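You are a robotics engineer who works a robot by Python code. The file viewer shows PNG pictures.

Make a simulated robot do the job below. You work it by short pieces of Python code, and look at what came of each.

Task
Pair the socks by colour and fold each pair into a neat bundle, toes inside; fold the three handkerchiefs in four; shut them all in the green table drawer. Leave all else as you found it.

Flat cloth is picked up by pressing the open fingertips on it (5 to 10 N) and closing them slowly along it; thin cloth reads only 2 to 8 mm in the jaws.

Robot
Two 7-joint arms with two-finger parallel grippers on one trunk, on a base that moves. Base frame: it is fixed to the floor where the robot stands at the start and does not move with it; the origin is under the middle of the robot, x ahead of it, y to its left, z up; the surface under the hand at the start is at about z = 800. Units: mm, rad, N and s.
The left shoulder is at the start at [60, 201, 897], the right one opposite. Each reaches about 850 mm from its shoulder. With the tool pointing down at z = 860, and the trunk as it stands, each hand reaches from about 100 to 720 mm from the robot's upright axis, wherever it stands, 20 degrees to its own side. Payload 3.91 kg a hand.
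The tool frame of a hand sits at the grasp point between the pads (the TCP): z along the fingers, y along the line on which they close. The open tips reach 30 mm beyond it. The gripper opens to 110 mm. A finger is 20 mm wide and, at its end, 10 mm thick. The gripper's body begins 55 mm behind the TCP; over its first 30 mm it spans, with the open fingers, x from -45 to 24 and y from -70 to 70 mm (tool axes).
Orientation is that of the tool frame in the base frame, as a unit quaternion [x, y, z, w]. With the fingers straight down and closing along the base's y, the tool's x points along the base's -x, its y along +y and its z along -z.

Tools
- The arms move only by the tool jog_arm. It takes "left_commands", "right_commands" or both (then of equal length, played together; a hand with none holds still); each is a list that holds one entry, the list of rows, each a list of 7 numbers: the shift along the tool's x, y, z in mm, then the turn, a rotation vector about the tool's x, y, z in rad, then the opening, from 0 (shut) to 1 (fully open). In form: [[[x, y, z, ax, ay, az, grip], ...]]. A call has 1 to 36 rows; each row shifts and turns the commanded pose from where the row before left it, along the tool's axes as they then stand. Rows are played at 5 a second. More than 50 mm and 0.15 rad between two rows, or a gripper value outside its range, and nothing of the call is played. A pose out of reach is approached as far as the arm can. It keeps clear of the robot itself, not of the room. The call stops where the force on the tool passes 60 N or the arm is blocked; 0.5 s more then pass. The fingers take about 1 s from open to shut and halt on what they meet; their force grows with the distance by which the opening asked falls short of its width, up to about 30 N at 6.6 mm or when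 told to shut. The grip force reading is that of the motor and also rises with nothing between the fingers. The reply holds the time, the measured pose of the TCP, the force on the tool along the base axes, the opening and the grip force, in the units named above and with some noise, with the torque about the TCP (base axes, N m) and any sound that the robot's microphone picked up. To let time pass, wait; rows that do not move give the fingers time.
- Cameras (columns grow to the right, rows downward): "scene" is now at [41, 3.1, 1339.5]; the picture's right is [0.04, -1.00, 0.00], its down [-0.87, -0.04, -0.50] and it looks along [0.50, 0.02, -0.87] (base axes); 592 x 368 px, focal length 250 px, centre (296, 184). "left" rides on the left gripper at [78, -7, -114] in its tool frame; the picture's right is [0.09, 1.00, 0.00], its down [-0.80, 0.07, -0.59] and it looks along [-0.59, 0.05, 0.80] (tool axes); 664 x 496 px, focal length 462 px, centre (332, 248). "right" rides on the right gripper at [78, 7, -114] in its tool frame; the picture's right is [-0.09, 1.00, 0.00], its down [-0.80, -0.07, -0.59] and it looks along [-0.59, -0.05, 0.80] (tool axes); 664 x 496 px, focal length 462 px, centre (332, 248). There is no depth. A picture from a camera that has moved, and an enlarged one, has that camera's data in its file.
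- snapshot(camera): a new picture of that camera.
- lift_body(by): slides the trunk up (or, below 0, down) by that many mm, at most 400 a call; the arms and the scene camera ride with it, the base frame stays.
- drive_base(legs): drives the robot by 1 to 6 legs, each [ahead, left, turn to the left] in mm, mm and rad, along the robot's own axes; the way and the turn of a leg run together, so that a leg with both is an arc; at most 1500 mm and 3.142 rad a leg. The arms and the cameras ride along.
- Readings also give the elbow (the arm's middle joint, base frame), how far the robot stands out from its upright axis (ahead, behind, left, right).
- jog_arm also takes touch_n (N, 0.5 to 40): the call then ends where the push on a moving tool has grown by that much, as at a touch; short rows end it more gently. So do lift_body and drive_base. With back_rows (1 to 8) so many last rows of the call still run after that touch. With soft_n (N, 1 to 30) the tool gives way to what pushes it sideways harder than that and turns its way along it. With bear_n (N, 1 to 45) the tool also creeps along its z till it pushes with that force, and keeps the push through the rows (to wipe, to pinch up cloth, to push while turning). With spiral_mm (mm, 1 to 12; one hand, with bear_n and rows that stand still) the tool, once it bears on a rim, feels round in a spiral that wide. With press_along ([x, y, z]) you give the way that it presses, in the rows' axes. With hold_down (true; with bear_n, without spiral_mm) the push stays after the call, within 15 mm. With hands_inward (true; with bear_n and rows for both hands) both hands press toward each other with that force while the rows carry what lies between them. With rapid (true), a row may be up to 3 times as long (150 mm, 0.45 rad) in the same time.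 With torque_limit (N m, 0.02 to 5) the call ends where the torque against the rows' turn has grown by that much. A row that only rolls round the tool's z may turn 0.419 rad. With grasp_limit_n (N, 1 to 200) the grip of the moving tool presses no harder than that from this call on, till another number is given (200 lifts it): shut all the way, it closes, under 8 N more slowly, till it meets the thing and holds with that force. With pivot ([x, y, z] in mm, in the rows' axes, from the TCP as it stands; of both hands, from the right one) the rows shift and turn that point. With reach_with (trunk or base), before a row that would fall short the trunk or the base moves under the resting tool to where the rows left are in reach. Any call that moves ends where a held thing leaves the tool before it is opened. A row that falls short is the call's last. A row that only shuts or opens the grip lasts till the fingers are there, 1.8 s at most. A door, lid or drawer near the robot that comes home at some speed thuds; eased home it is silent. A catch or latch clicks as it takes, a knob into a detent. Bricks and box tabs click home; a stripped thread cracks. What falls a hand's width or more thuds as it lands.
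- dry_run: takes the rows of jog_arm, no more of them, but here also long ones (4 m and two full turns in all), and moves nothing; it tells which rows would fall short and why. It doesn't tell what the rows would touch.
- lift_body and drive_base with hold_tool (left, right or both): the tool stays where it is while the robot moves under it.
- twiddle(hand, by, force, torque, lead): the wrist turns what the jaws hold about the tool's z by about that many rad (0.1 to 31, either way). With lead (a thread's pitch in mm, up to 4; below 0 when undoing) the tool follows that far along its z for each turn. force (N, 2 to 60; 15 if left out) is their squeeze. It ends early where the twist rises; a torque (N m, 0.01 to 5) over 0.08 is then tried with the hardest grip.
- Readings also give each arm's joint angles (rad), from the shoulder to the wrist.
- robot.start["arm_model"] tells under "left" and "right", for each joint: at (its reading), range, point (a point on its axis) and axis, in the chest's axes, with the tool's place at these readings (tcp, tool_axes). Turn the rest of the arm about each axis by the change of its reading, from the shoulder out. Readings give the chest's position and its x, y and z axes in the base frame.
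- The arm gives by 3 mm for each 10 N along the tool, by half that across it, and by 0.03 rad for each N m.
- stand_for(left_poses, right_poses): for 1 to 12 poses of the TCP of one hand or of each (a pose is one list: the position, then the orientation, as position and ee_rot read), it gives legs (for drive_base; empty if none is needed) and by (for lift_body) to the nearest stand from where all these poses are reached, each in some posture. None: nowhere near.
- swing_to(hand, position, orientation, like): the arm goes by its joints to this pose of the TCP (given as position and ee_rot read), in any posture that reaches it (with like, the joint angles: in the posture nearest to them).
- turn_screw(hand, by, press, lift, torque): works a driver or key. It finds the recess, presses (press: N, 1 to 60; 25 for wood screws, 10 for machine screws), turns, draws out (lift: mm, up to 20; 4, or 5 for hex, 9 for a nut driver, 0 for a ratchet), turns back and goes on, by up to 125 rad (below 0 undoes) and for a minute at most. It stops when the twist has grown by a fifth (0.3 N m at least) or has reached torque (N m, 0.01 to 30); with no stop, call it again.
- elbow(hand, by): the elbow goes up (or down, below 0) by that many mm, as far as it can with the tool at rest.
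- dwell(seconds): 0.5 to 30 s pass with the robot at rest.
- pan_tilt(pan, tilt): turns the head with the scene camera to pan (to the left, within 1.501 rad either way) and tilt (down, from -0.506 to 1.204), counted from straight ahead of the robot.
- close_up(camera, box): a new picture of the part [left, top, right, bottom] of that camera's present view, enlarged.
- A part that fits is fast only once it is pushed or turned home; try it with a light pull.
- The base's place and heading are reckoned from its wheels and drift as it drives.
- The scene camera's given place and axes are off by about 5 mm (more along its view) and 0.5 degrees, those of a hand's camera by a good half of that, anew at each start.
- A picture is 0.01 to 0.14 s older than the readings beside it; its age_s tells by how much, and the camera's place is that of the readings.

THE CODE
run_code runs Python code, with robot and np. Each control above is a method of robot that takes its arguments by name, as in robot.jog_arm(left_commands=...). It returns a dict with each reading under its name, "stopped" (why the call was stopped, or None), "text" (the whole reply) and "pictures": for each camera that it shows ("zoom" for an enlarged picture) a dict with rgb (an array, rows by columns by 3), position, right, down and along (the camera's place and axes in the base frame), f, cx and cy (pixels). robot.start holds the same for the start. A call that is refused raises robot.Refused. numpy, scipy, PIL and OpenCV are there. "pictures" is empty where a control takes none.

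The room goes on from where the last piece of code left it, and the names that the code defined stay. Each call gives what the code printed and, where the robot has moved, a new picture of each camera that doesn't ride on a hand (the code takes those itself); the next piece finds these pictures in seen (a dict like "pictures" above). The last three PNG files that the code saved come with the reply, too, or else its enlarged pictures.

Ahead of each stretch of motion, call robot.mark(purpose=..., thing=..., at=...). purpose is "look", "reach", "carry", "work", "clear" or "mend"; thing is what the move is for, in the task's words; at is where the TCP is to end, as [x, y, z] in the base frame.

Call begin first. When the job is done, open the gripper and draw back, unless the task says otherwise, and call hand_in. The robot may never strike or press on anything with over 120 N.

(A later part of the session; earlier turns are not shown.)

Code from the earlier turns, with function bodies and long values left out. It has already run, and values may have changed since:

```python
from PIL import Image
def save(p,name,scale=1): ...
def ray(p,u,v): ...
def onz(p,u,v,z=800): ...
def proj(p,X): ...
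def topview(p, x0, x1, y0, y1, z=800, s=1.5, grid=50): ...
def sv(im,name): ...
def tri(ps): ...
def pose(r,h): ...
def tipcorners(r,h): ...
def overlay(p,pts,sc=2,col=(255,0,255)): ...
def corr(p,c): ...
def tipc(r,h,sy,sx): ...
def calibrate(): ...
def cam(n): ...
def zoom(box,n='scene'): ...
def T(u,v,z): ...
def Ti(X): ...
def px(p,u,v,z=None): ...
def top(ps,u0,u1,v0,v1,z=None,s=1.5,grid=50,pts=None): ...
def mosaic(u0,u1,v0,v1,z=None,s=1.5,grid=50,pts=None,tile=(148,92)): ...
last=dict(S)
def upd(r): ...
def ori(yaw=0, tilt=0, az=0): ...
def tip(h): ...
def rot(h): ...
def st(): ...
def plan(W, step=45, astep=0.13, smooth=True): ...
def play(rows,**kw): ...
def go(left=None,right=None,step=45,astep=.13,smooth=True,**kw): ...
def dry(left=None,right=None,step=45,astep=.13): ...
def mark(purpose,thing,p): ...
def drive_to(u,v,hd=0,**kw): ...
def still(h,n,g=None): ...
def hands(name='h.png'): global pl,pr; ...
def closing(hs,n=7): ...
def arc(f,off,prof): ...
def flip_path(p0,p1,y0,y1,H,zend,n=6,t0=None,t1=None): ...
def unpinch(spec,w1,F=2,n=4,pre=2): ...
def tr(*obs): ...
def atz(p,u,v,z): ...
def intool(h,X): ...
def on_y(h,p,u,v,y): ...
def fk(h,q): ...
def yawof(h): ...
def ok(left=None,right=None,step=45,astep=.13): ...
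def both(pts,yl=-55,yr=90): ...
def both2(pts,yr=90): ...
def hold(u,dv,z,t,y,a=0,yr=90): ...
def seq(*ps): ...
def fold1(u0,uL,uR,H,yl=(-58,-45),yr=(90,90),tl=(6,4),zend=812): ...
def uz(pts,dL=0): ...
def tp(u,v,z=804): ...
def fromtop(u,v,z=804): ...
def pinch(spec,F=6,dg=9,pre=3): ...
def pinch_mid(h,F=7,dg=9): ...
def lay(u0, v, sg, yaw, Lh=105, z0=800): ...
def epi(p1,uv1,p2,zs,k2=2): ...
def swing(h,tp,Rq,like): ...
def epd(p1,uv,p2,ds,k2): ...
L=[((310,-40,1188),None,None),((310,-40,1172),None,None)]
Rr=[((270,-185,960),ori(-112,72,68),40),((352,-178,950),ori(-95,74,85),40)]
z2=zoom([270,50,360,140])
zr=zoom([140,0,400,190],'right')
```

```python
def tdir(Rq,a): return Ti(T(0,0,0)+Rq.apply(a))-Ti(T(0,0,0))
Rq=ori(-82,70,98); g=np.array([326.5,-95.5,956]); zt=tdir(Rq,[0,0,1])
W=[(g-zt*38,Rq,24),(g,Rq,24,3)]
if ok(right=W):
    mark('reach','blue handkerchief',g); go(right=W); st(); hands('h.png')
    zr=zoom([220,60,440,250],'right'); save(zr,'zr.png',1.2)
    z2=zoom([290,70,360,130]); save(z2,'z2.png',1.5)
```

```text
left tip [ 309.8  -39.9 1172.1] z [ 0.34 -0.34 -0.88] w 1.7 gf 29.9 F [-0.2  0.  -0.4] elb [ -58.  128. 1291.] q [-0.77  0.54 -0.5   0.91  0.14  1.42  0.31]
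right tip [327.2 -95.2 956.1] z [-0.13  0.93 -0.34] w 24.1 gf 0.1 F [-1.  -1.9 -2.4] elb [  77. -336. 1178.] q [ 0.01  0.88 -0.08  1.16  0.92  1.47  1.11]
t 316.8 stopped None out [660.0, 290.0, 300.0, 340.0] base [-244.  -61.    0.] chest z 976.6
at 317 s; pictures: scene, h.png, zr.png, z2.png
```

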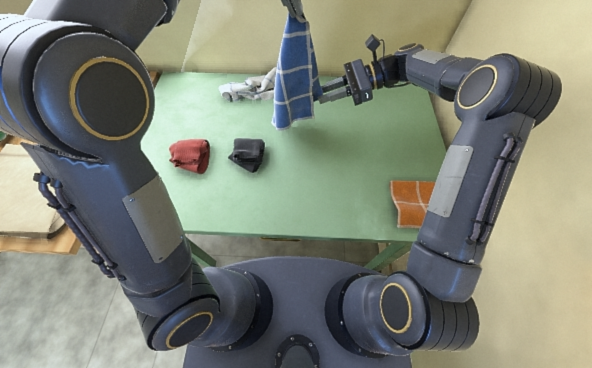

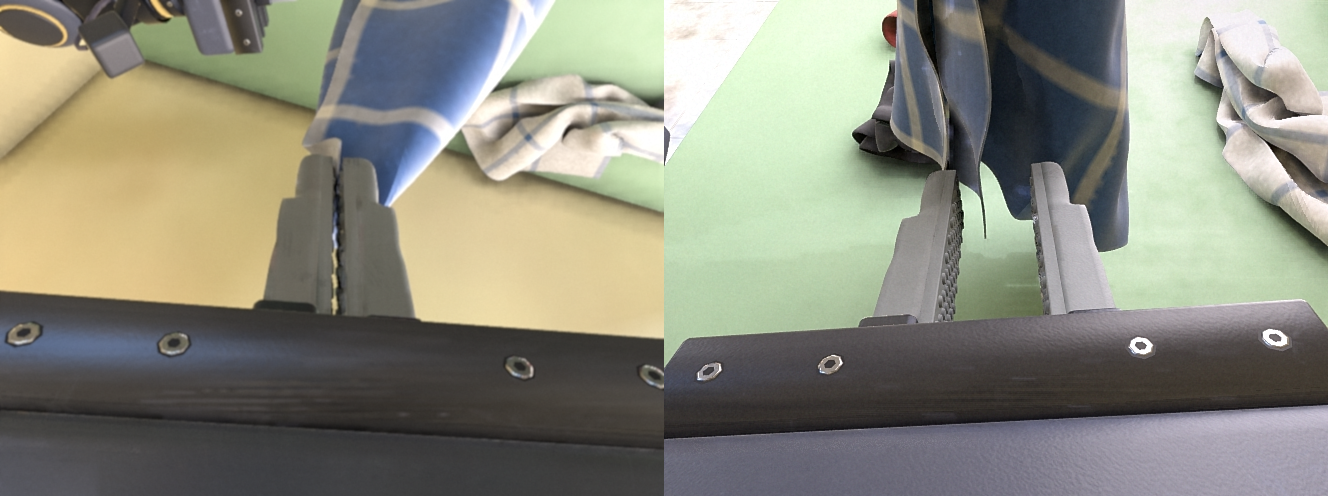

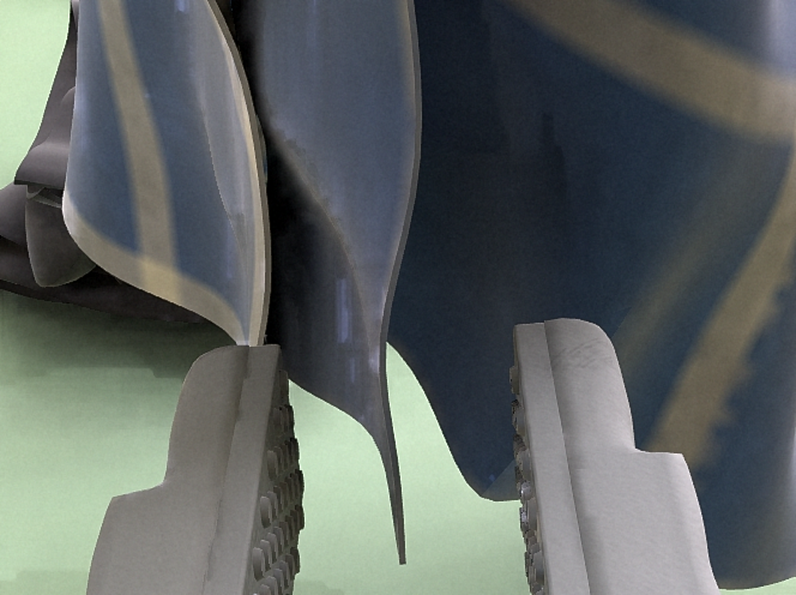

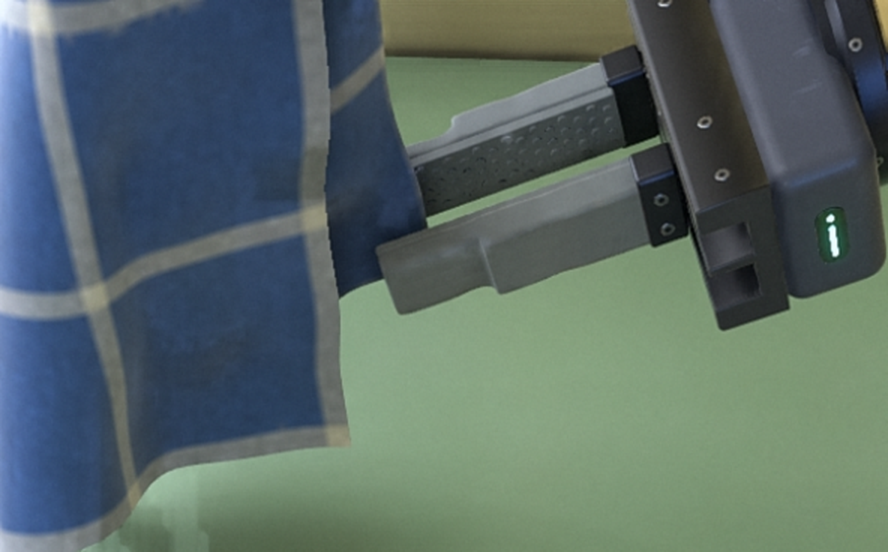

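```python
go(right=[(None,None,12,2),(None,None,0,2),(None,None,0,1)]); print(last['right_grip_width'])
L=[((335,-15,1140),ori(-45,26,-25),None),((368,8,1085),ori(-90,27,0),None)]
Rr=[((345,-185,1005),ori(-88,40,65),None),((368,-242,1085),ori(-90,27,0),None)]
if last['right_grip_width']>1.0 and ok(left=L,right=Rr):
    mark('work','blue handkerchief',L[-1][0]); go(left=L,right=Rr); st(); hands('h.png')
    z2=zoom([230,0,420,150]); save(z2,'z2.png',1.5)
```

```text
1.8
left tip [ 368.3    8.6 1084.7] z [ 0.45  0.   -0.89] w 1.7 gf 30.3 F [-0.3 -0.2  0.1] elb [ -29.  125. 1278.] q [-0.66  0.61 -0.33  1.06 -0.32  1.2  -1.16]
right tip [ 367.4 -241.8 1085.7] z [ 0.46 -0.01 -0.89] w 1.8 gf 29.5 F [ 0.9  0.1 -0.8] elb [ -53. -267. 1289.] q [-0.66  0.51 -0.63  1.16 -0.11  1.12  1.67]
t 322.5 stopped None out [620.0, 290.0, 300.0, 300.0] base [-244.  -61.    0.] chest z 976.6
at 323 s; pictures: scene, h.png, z2.png
```

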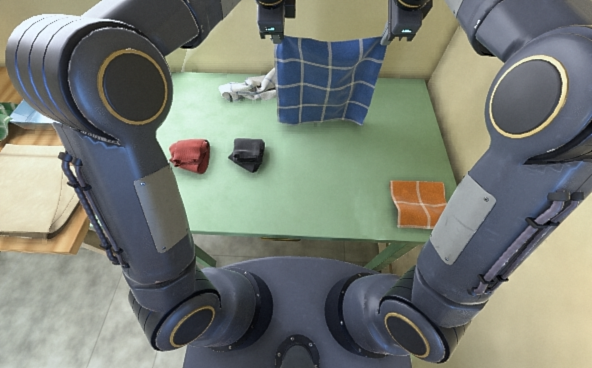

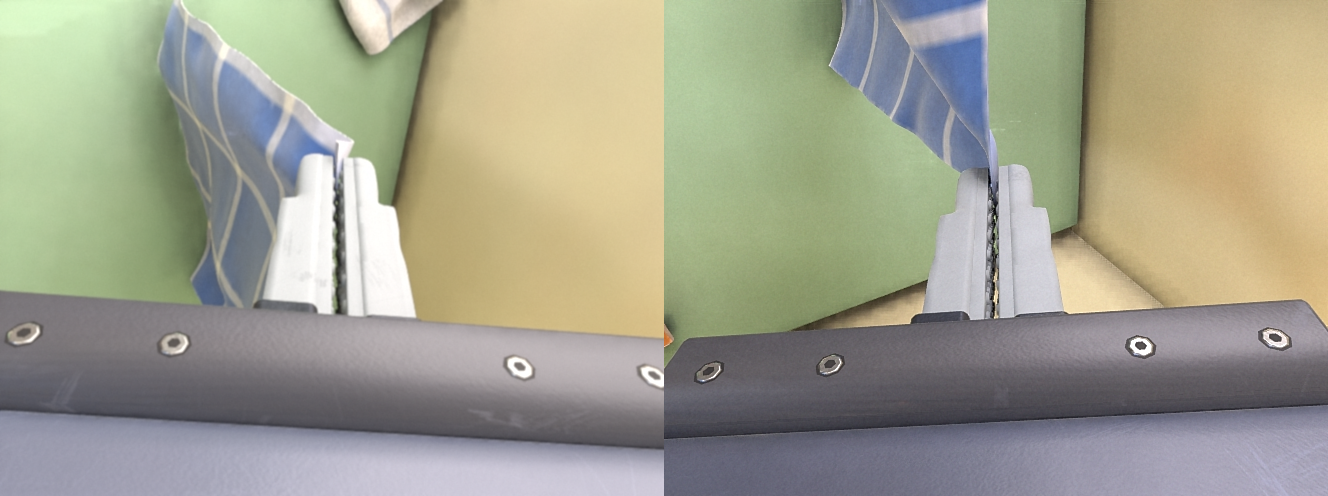

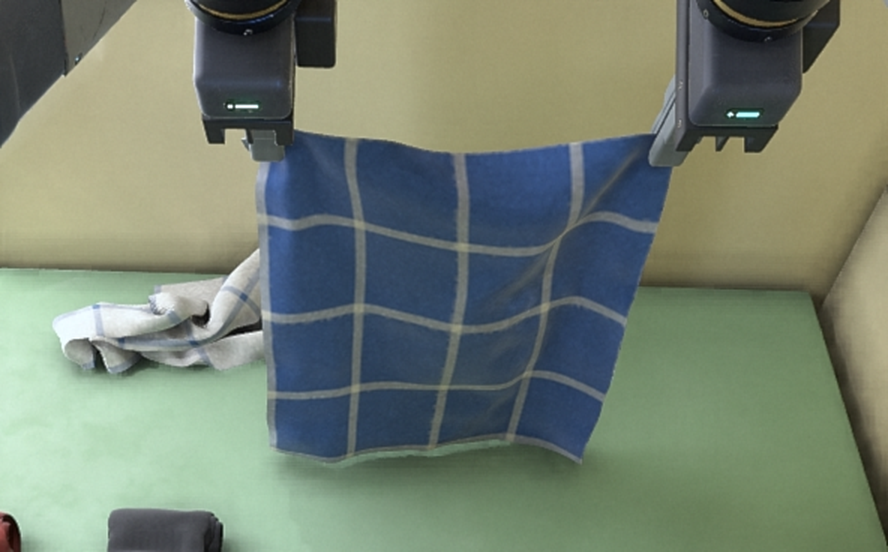

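```python
def both(path,vc,half,yaw=-90):
    L=[];Rr=[]
    for i,(u,z,t) in enumerate(path):
        v=vc[i] if hasattr(vc,'__len__') else vc; hf=half[i] if hasattr(half,'__len__') else half
        o=ori(yaw,abs(t),0 if t>=0 else 180)
        L.append(((u,v+hf,z),o,None)); Rr.append(((u,v-hf,z),o,None))
    return L,Rr
path=[(350,1055,26),(295,1005,22),(210,925,15),(150,878,10),(98,836,4),(35,818,0)]
L,Rr=both(path,[-117,-117,-117,-118,-120,-124],[128,130,130,130,130,130])
if ok(left=L,right=Rr):
    mark('work','blue handkerchief',L[-1][0]); go(left=L,right=Rr,step=35); st(); hands('h.png')
    sv(mosaic(-20,360,-330,100,s=2),'m.png')
```

```text
left tip [ 35.    5.4 817.3] z [-0.  0. -1.] w 1.7 gf 30.1 F [ 0.2 -0.2  0. ] elb [ -93.  142. 1303.] q [-0.9   0.44 -0.32  2.3  -0.26  0.64 -0.74]
right tip [  35.  -254.7  817.6] z [ 0.  0. -1.] w 1.8 gf 30.2 F [ 0.3  0.2 -0.3] elb [-137. -324. 1305.] q [-0.85  0.21 -0.76  2.42 -0.36  0.63  1.96]
t 327.3 stopped None out [340.0, 290.0, 300.0, 320.0] base [-244.  -61.    0.] chest z 976.5
at 327 s; pictures: scene, h.png, m.png
```

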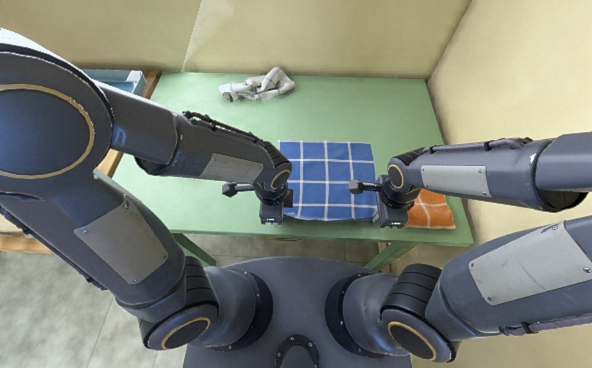

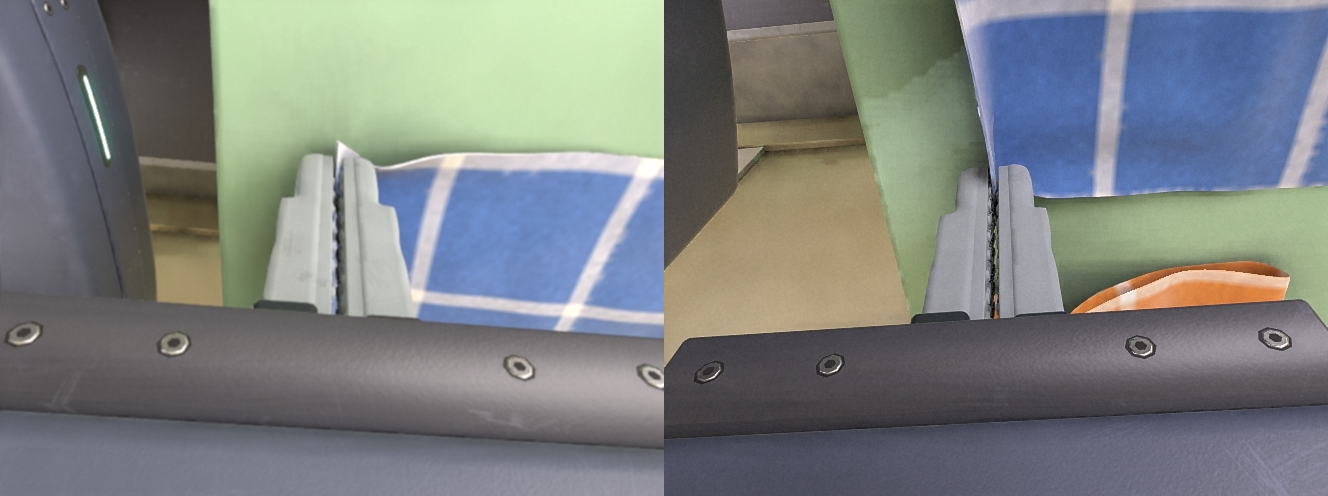

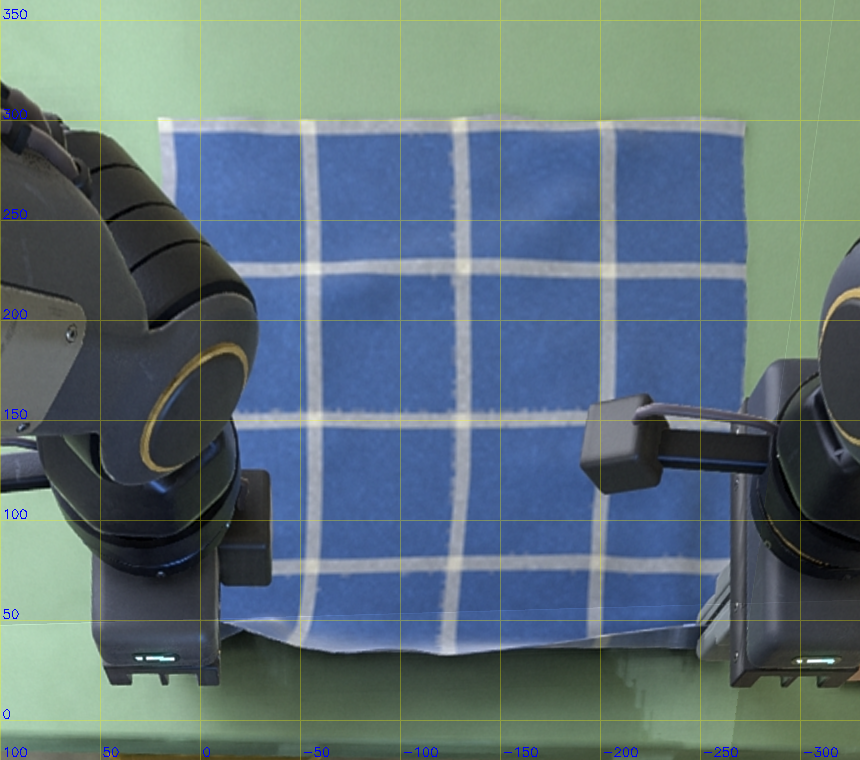

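```python
path=[(77,856,-2),(125,898,-7),(165,901,-13),(204,881,-19),(236,852,-26),(258,826,-31),(270,817,-33),(280,810,-33)]
L,Rr=both(path,-125,130.5)
if ok(left=L,right=Rr):
    mark('work','blue handkerchief',L[-1][0]); go(left=L,right=Rr,step=35); st(); hands('h.png')
    sv(mosaic(100,360,-330,100,s=2),'m.png')
```

```text
left tip [280.5   6.3 811.3] z [-0.54 -0.   -0.84] w 1.7 gf 29.9 F [0.6 0.2 2.3] elb [ 122.   88. 1113.] q [-0.31  1.24 -0.23  0.76  0.02  1.79 -1.3 ]
right tip [ 279.8 -254.3  809.7] z [-0.55  0.   -0.84] w 1.8 gf 30.1 F [-0.9 -0.4  0. ] elb [ 118. -236. 1128.] q [-0.24  1.16 -0.55  0.87  0.13  1.75  1.51]
t 330.8 stopped None out [710.0, 290.0, 290.0, 290.0] base [-244.  -61.    0.] chest z 976.6
at 331 s; pictures: scene, h.png, m.png
```

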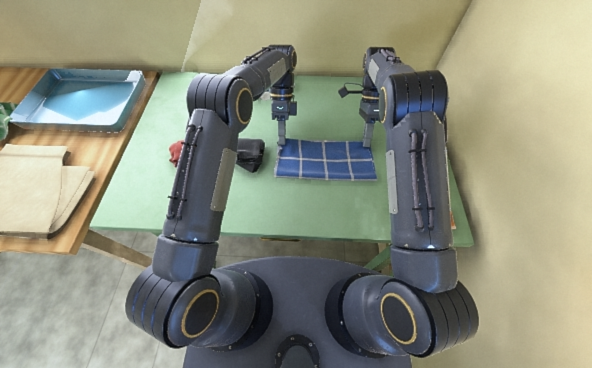

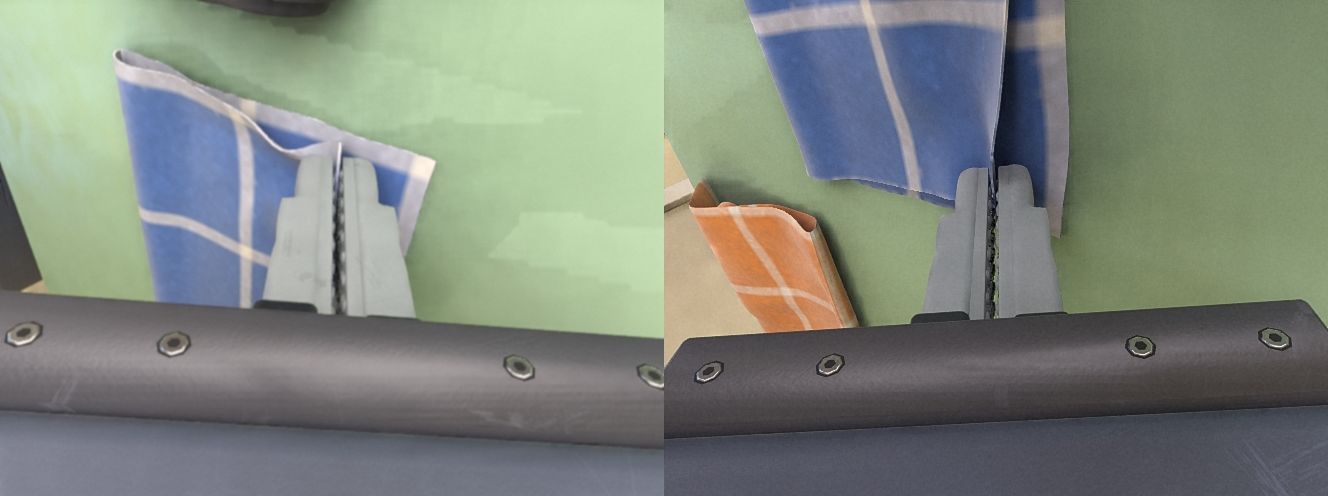

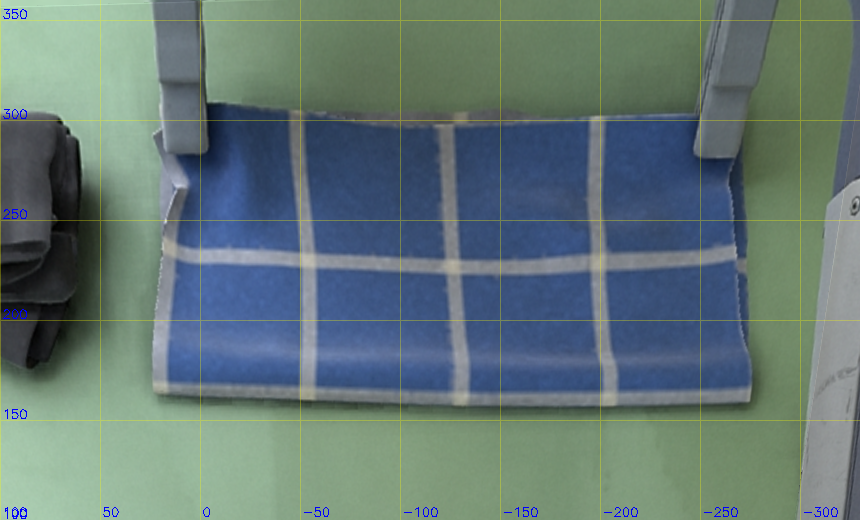

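```python
o=ori(-90,33,180)
L=[((280,6,815),o,18,2),((305,6,850),o,22),((285,-40,885),ori(-45,12,180),55),((232,-122,860),ori(0,0,0),84)]
Rr=[((280,-255,814),o,18,2),((305,-255,850),o,22),((300,-300,900),ori(-70,15,180),30),((290,-350,950),ori(-45,0,0),30)]
if ok(left=L,right=Rr):
    mark('clear','blue handkerchief',L[-1][0]); go(left=L,right=Rr); st(); hands('h.png')
    sv(mosaic(100,360,-330,100,s=2),'m.png')
```

```text
left tip [ 231.8 -122.5  859.6] z [ 0.  0. -1.] w 84.4 gf 0.0 F [ 0.3 -0.2  0.1] elb [ -25.   -6. 1236.] q [-0.96  0.96 -0.61  1.37  0.21  1.1   0.43]
right tip [ 290.4 -349.8  950.3] z [-0. -0. -1.] w 29.0 gf 0.0 F [ 0.2  0.1 -0.6] elb [ -13. -314. 1264.] q [-0.27  0.55 -0.48  1.27 -0.11  1.32  0.67]
t 335.3 stopped None out [590.0, 290.0, 300.0, 350.0] base [-244.  -61.    0.] chest z 976.5
at 335 s; pictures: scene, h.png, m.png
```

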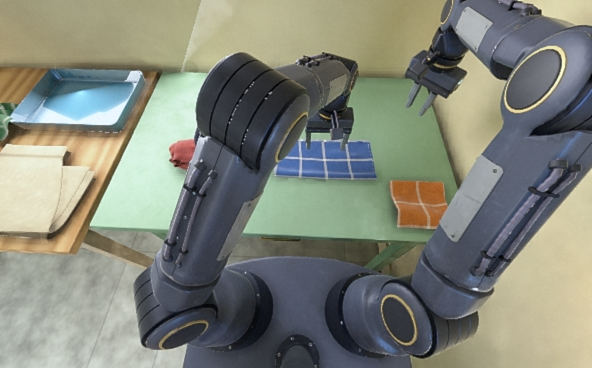

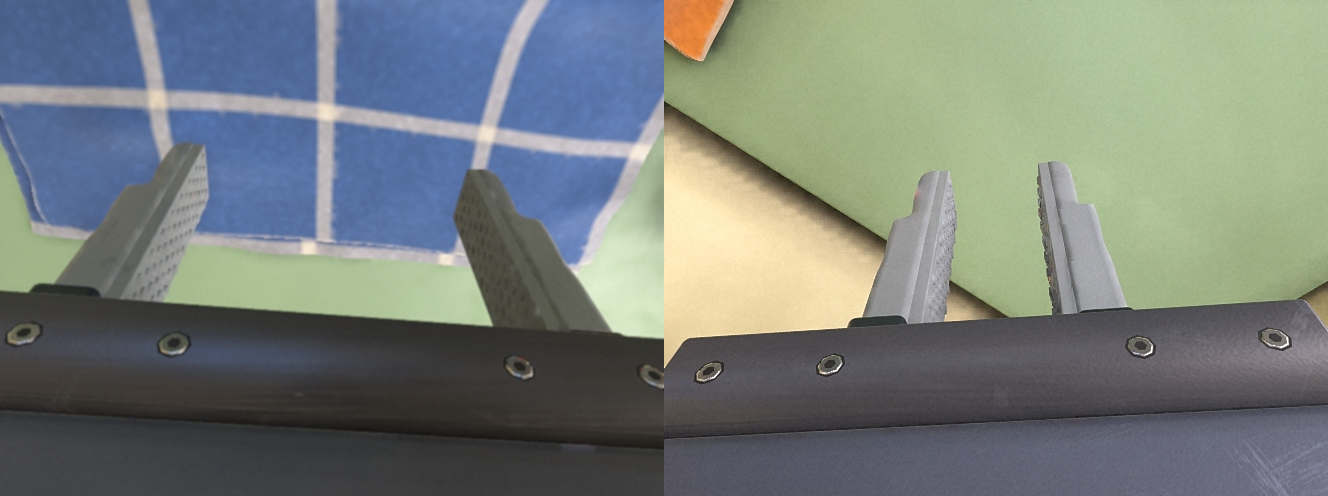

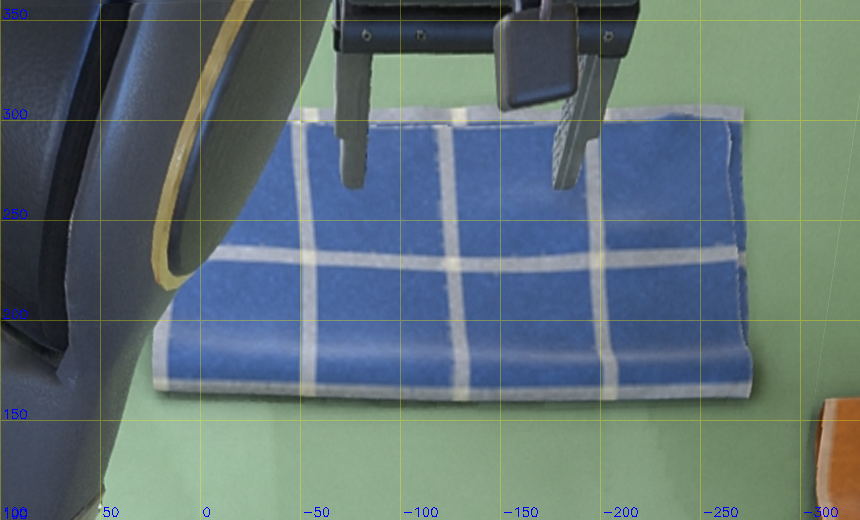

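```python
mark('reach','blue handkerchief',(234,-125.5,803))
go(left=[((234,-125.5,812),ori(0,0,0),84,2),((234,-125.5,804),None,None,1)]); st()
mark('work','blue handkerchief',(234,-125.5,803))
pinch_mid('left'); st(); hands('h.png')
```

```text
left tip [ 234.1 -125.1  803.2] z [ 0.  0. -1.] w 84.4 gf 0.0 F [ 0.4 -0.2  0.3] elb [  -7.  -23. 1213.] q [-0.93  1.06 -0.59  1.4   0.26  0.98  0.4 ]
right tip [ 289.7 -349.7  950.2] z [-0. -0. -1.] w 29.0 gf 0.1 F [ 0.4  0.3 -0.7] elb [ -13. -314. 1264.] q [-0.28  0.55 -0.48  1.27 -0.11  1.32  0.67]
t 336.3 stopped None out [590.0, 290.0, 300.0, 350.0] base [-244.  -61.    0.] chest z 976.2
left tip [ 234.7 -125.4  802.4] z [ 0.01  0.   -1.  ] w 9.8 gf 28.3 F [-0.3  0.7  7.3] elb [  -7.  -24. 1213.] q [-0.94  1.06 -0.59  1.4   0.26  0.97  0.4 ]
right tip [ 289.5 -349.6  950.3] z [-0. -0. -1.] w 29.0 gf 0.0 F [ 0.2  0.1 -0.8] elb [ -13. -314. 1263.] q [-0.27  0.55 -0.48  1.27 -0.11  1.32  0.67]
t 340.9 stopped None out [590.0, 290.0, 300.0, 350.0] base [-244.  -61.    0.] chest z 976.2
at 341 s; pictures: scene, h.png
```

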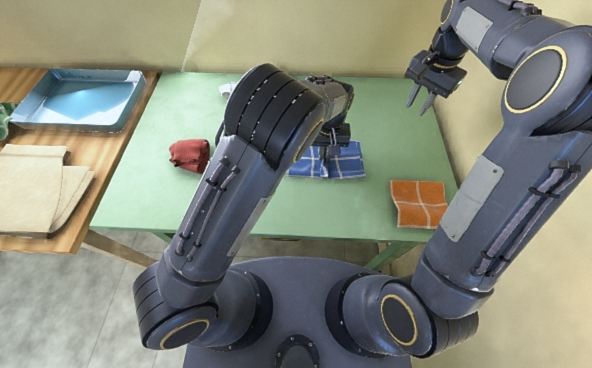

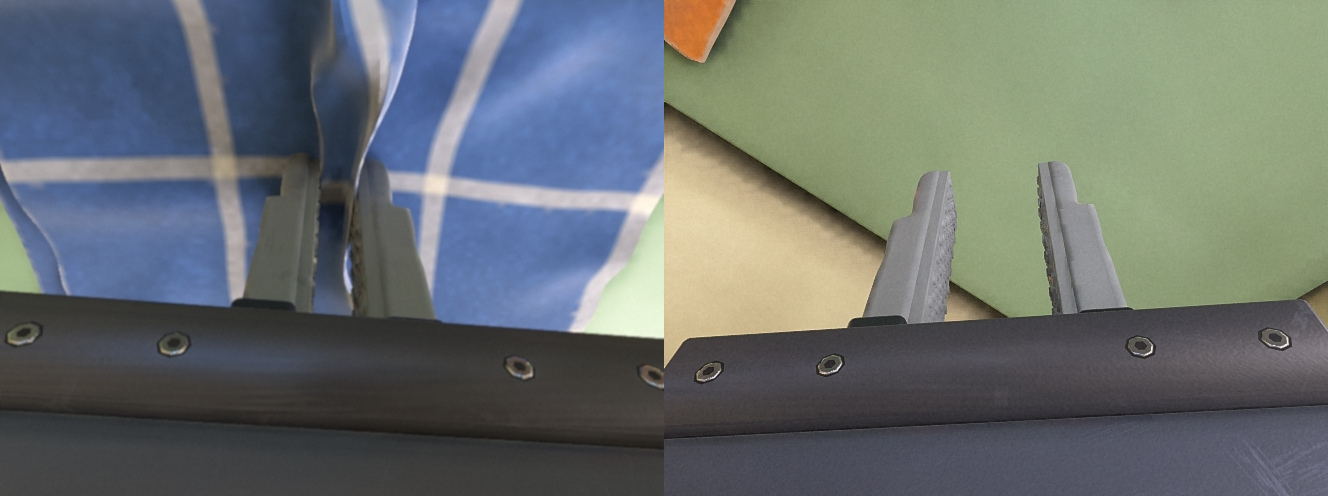

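```python
zl=zoom([200,0,480,320],'left'); save(zl,'zl.png',1.4); z2=zoom([285,135,375,190]); save(z2,'z2.png',1.5)
```

```text
at 341 s; pictures: zl.png, z2.png
```

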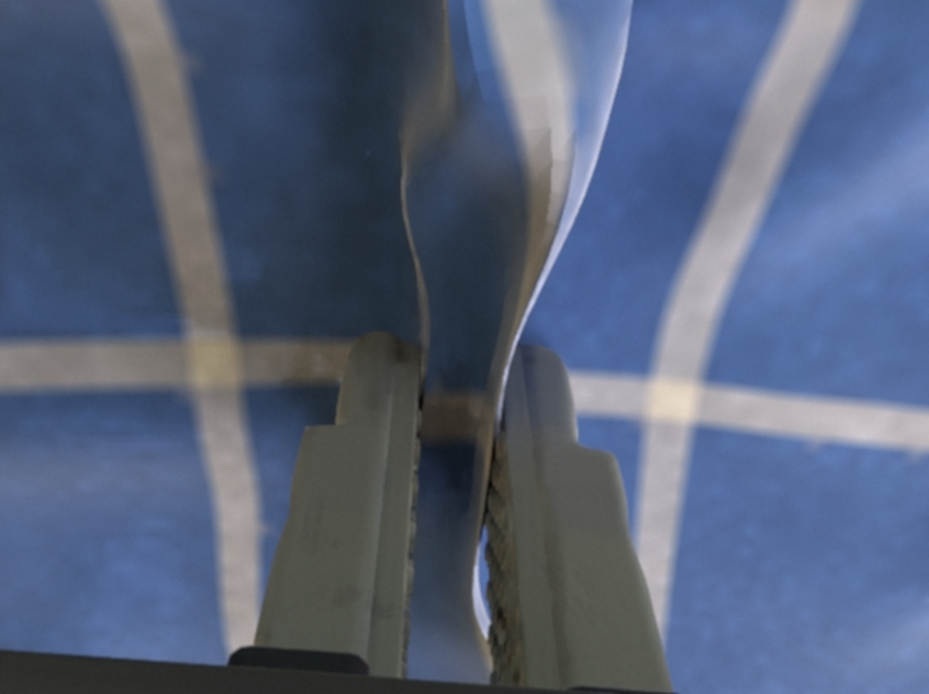

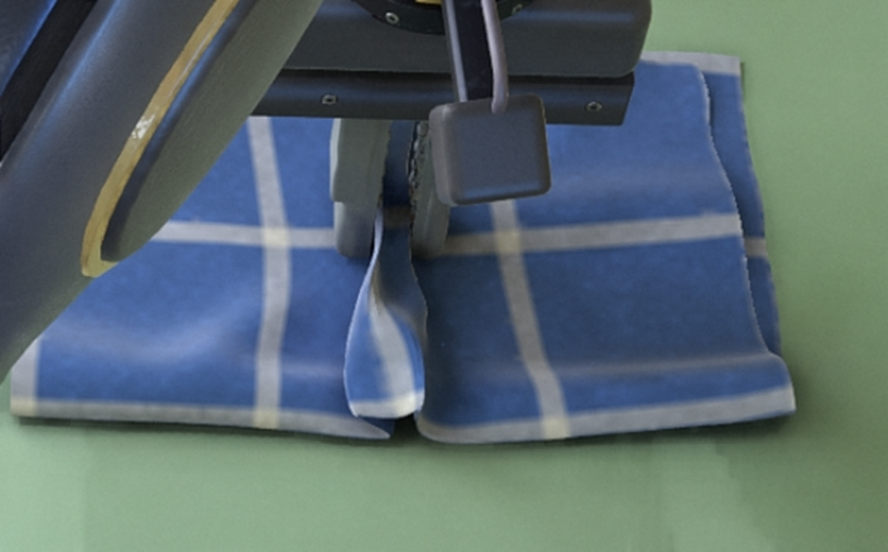

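```python
W=[((234,-125.5,860),None,None),((232,-123,925),None,None),((180,-60,955),None,None)]
if ok(left=W):
    mark('work','blue handkerchief',W[-1][0]); go(left=W,step=32); st(); hands('h.png')
    pr=cam('right'); z2=zoom([230,110,360,210]); save(z2,'z2.png',1.5)
```

```text
left tip [180.  -59.5 952.5] z [ 0. -0. -1.] w 3.8 gf 10.4 F [ 0.5 -0.2  0.2] elb [ -91.   63. 1292.] q [-1.11  0.65 -0.72  1.56  0.11  1.23  0.42]
right tip [ 289.6 -349.3  950.3] z [-0. -0. -1.] w 29.0 gf 0.0 F [ 0.   0.  -0.8] elb [ -13. -314. 1263.] q [-0.27  0.55 -0.48  1.27 -0.11  1.32  0.67]
t 343.0 stopped None out [590.0, 290.0, 290.0, 340.0] base [-244.  -61.    0.] chest z 976.0
at 344 s; pictures: scene, h.png, z2.png
```

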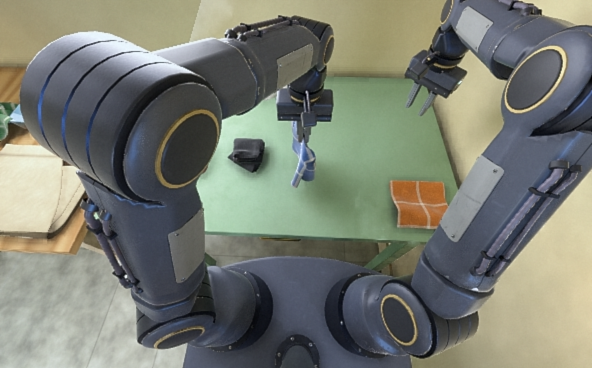

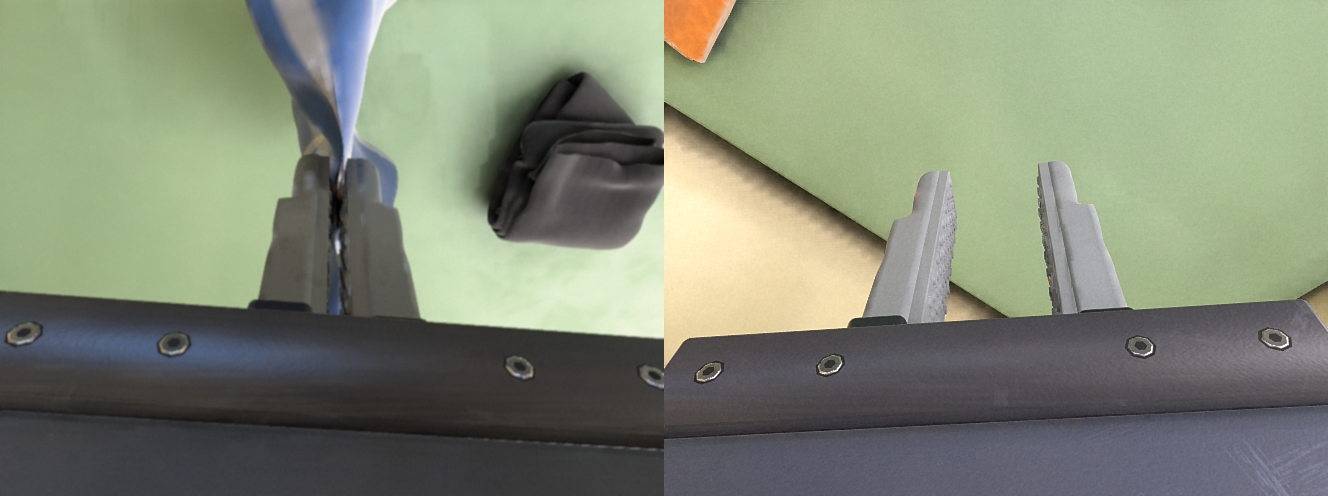

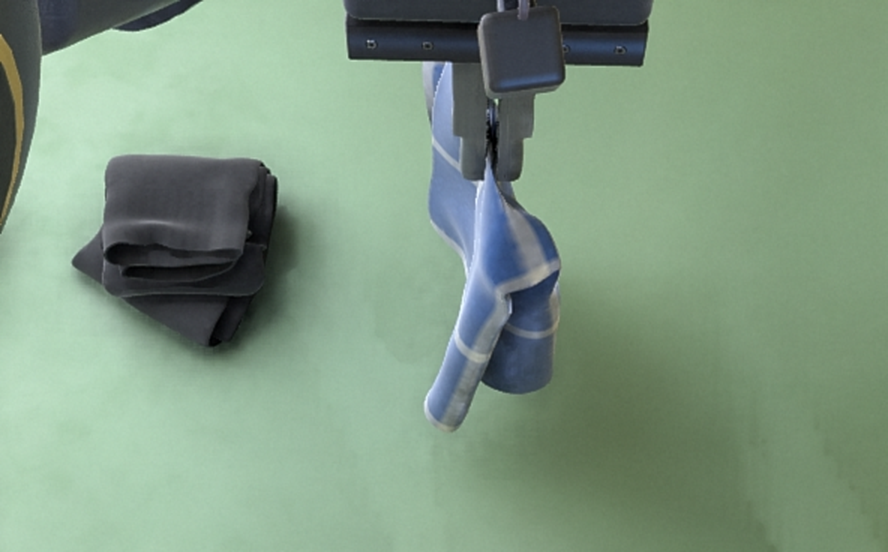

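```python
def layv(u,v0,sg,yaw=0,Lh=105,z0=800,tm=55):
    az=-90 if sg>0 else 90
    pts=[(8,Lh+16,5),(24,Lh+2,12),(52,Lh*.87,26),(80,Lh*.63,42),(100,28,55)]
    return [((u,v0+sg*d*Lh/105,z0+h),ori(yaw,t*tm/55,az),None) for d,h,t in pts]
W=[((100,15,950),None,None),((80,85,935),None,None)]+layv(80,90,1)+[((80,212,822),ori(0,55,-90),None)]
if ok(left=W):
    mark('carry','blue handkerchief',W[-1][0]); go(left=W,step=32); st(); hands('h.png')
    sv(mosaic(-20,200,30,300,s=2.5),'m.png')
```

```text
left tip [ 80.4 212.3 822.3] z [ 0.   -0.82 -0.58] w 3.7 gf 9.6 F [ 0.  -0.1 -0.6] elb [  19.  252. 1225.] q [ 0.09  0.64 -0.9   1.94  0.79  1.48 -1.38]
right tip [ 289.7 -348.6  950.5] z [ 0. -0. -1.] w 29.0 gf 0.1 F [ 0.4  0.3 -0.2] elb [ -13. -314. 1264.] q [-0.27  0.55 -0.48  1.27 -0.11  1.32  0.67]
t 349.0 stopped None out [590.0, 290.0, 520.0, 340.0] base [-244.  -61.    0.] chest z 976.6
at 349 s; pictures: scene, h.png, m.png
```

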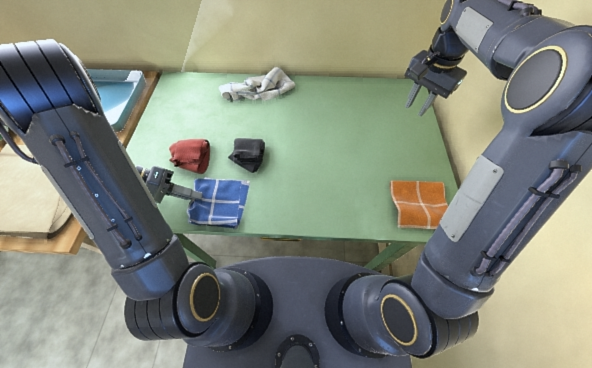

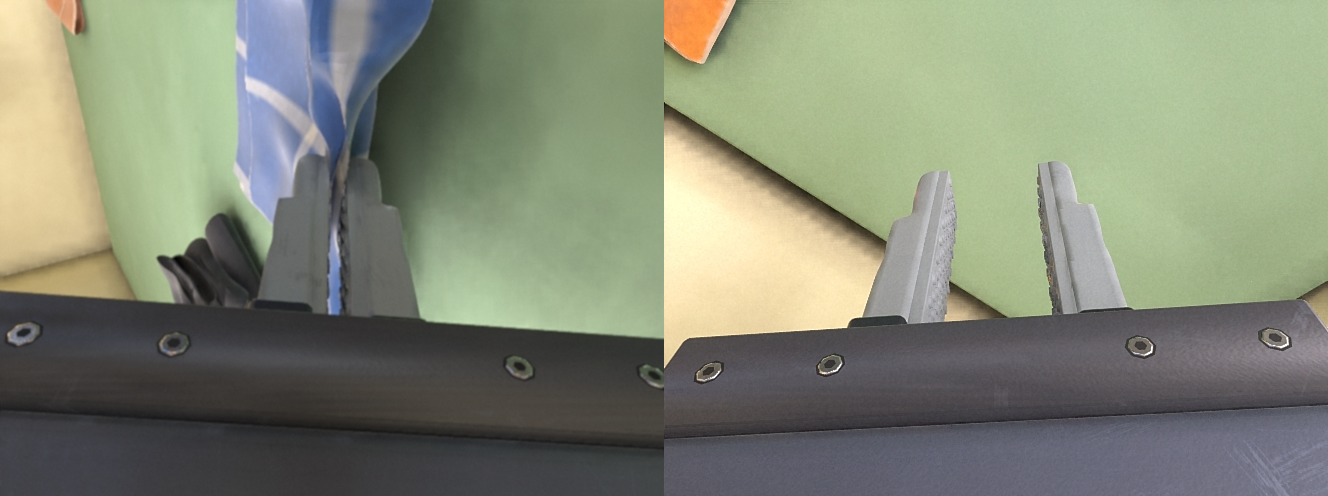

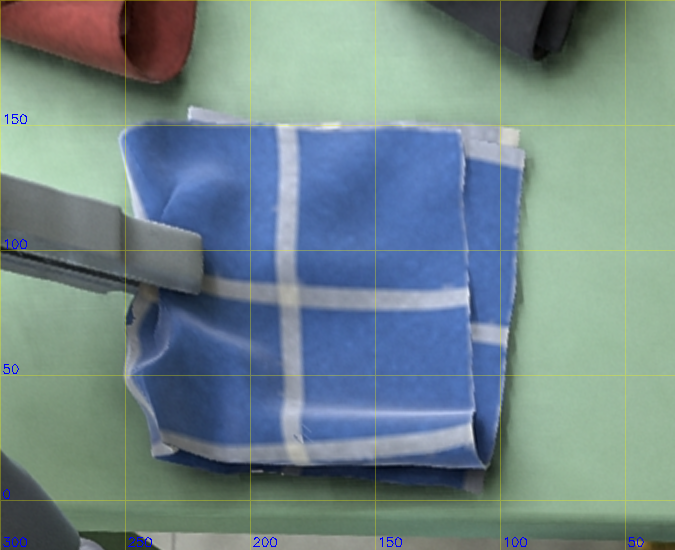

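```python
W=[((80,212,824),None,22,2),((80,268,846),None,24),((110,300,900),ori(0,35,-90),30)]
if ok(left=W):
    mark('clear','blue handkerchief',W[-1][0]); go(left=W,step=32); st(); hands('h.png')
    sv(mosaic(-20,200,30,300,s=2.5),'m.png')
    sv(mosaic(400,630,-60,300,s=2.8,grid=20),'m2.png')
```

```text
left tip [110.8 300.  900.9] z [-0.   -0.58 -0.82] w 30.7 gf 0.0 F [ 0.2 -0.2 -0.2] elb [ -41.  227. 1272.] q [-0.15  0.44 -1.1   1.7   0.54  1.49 -1.07]
right tip [ 289.8 -348.5  950.5] z [ 0. -0. -1.] w 29.0 gf 0.0 F [ 0.3  0.2 -0.4] elb [ -13. -314. 1264.] q [-0.27  0.55 -0.48  1.27 -0.11  1.32  0.67]
t 351.4 stopped None out [590.0, 290.0, 560.0, 340.0] base [-244.  -61.    0.] chest z 976.6
at 351 s; pictures: scene, h.png, m.png, m2.png
```

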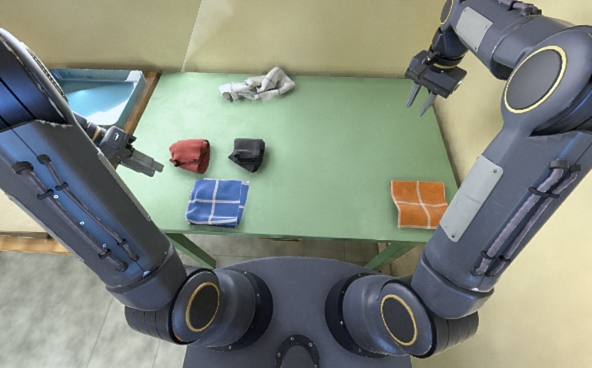

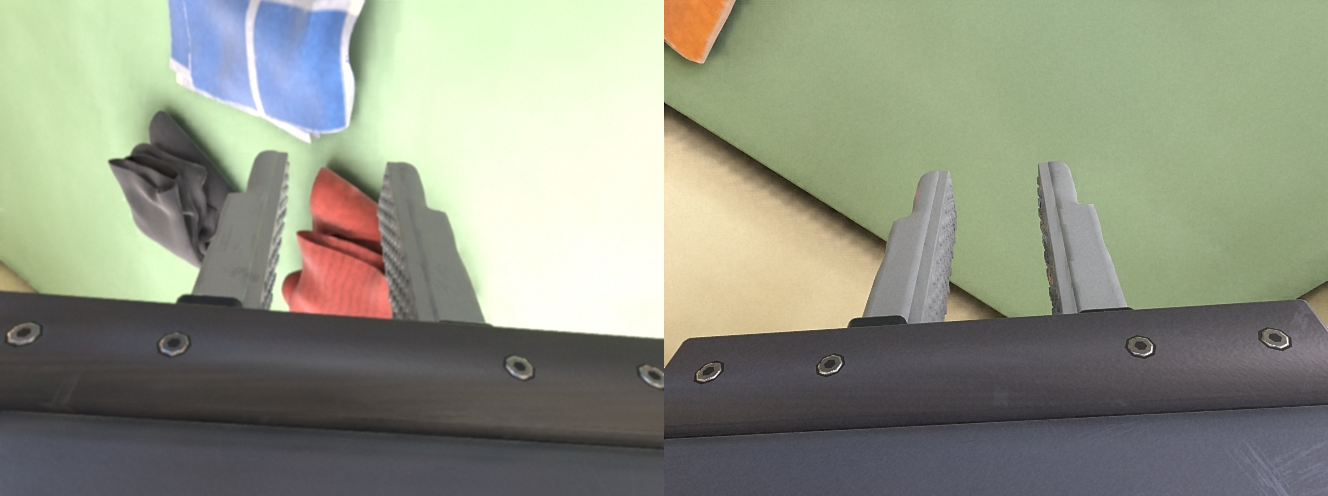

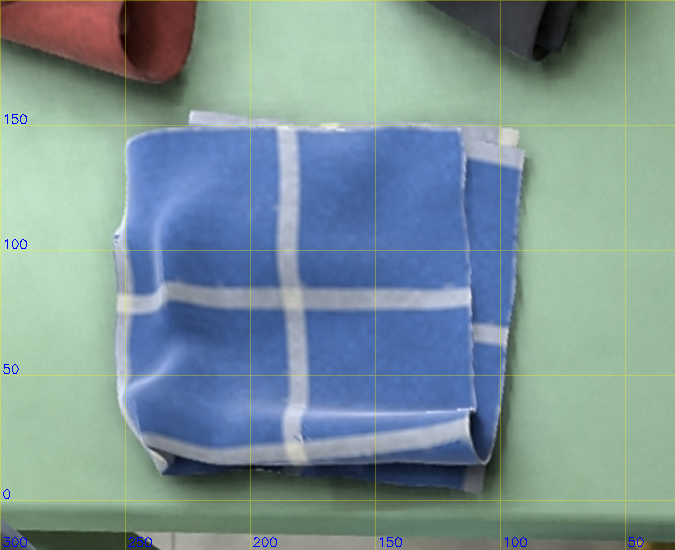

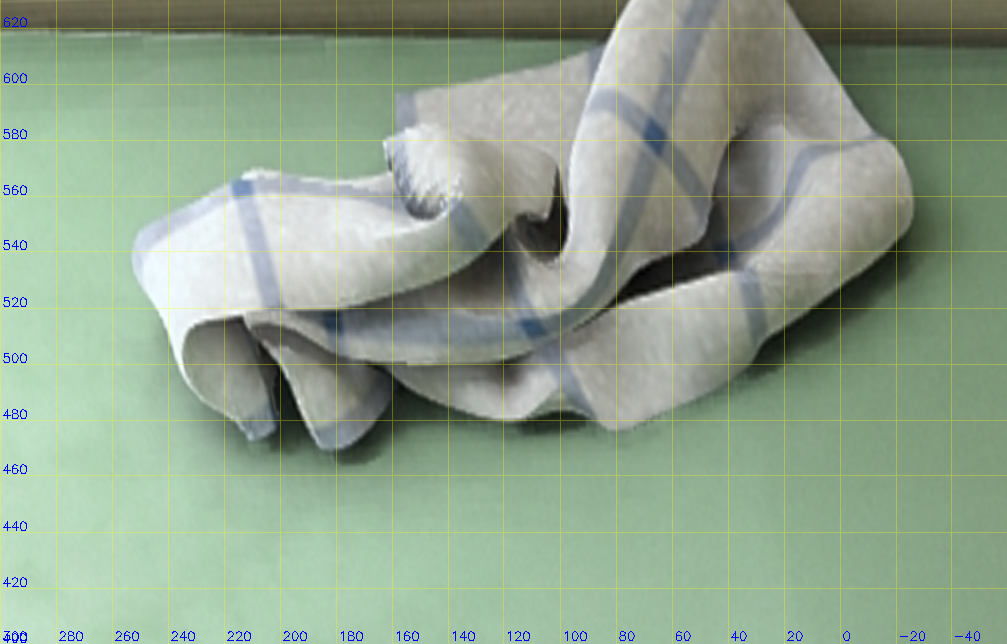

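```python
W=[((260,265,935),ori(0,20,-40),40),((445,205,905),ori(0,22,0),50)]
if ok(left=W):
    mark('reach','white handkerchief',W[-1][0]); go(left=W); st(); 
    pl=cam('left'); sv(np.ascontiguousarray(pl['rgb'][::-1,::-1]).astype(np.uint8),'h.png')
    zl=zoom([120,0,520,300],'left'); sv(np.ascontiguousarray(zl['rgb'][::-1,::-1]).astype(np.uint8),'zl.png')
```

```text
left tip [445.1 206.7 904.2] z [ 0.37  0.   -0.93] w 49.7 gf 0.0 F [ 0.1 -0.2  0.3] elb [  71.   95. 1194.] q [-0.44  0.98 -1.05  1.06  0.65  0.99 -0.44]
right tip [ 289.8 -349.   950.4] z [-0. -0. -1.] w 29.0 gf 0.0 F [ 0.6  0.3 -0.5] elb [ -14. -315. 1264.] q [-0.28  0.55 -0.48  1.28 -0.11  1.32  0.67]
t 354.3 stopped None out [700.0, 290.0, 320.0, 340.0] base [-244.  -61.    0.] chest z 976.2
at 354 s; pictures: scene, h.png, zl.png
```

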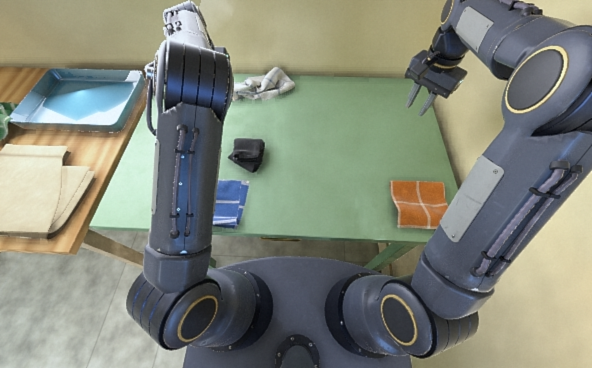

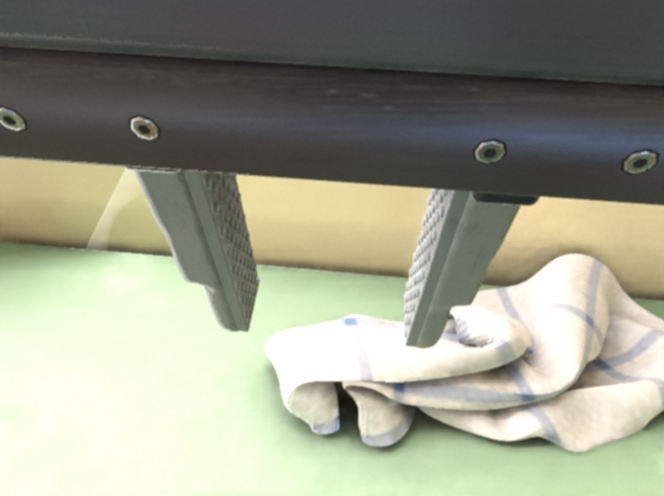

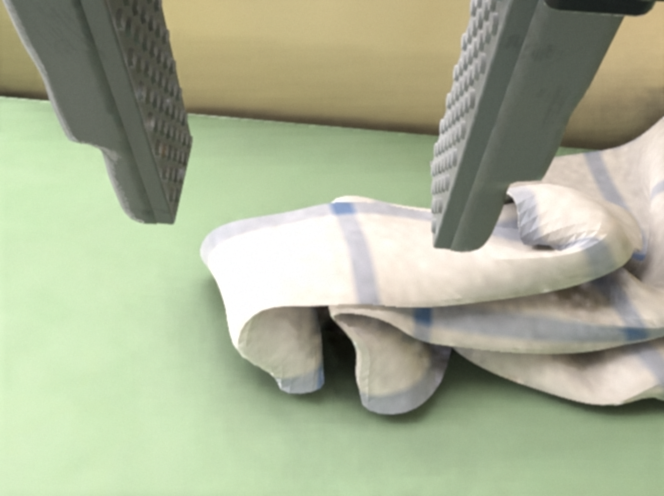

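```python
def rsave(p,name,s=1):
    im=Image.fromarray(np.ascontiguousarray(p['rgb'][::-1,::-1]).astype(np.uint8))
    im.resize((int(im.width*s),int(im.height*s)),Image.LANCZOS).save(name)
zl=zoom([230,35,410,200],'left'); rsave(zl,'zl.png',1.5)
zl2=zoom([0,30,300,255],'left'); rsave(zl2,'zl2.png',1.5)
zs=mosaic.ps[-1]; print(len(mosaic.ps))
```

```text
2
at 354 s; pictures: zl.png, zl2.png
```

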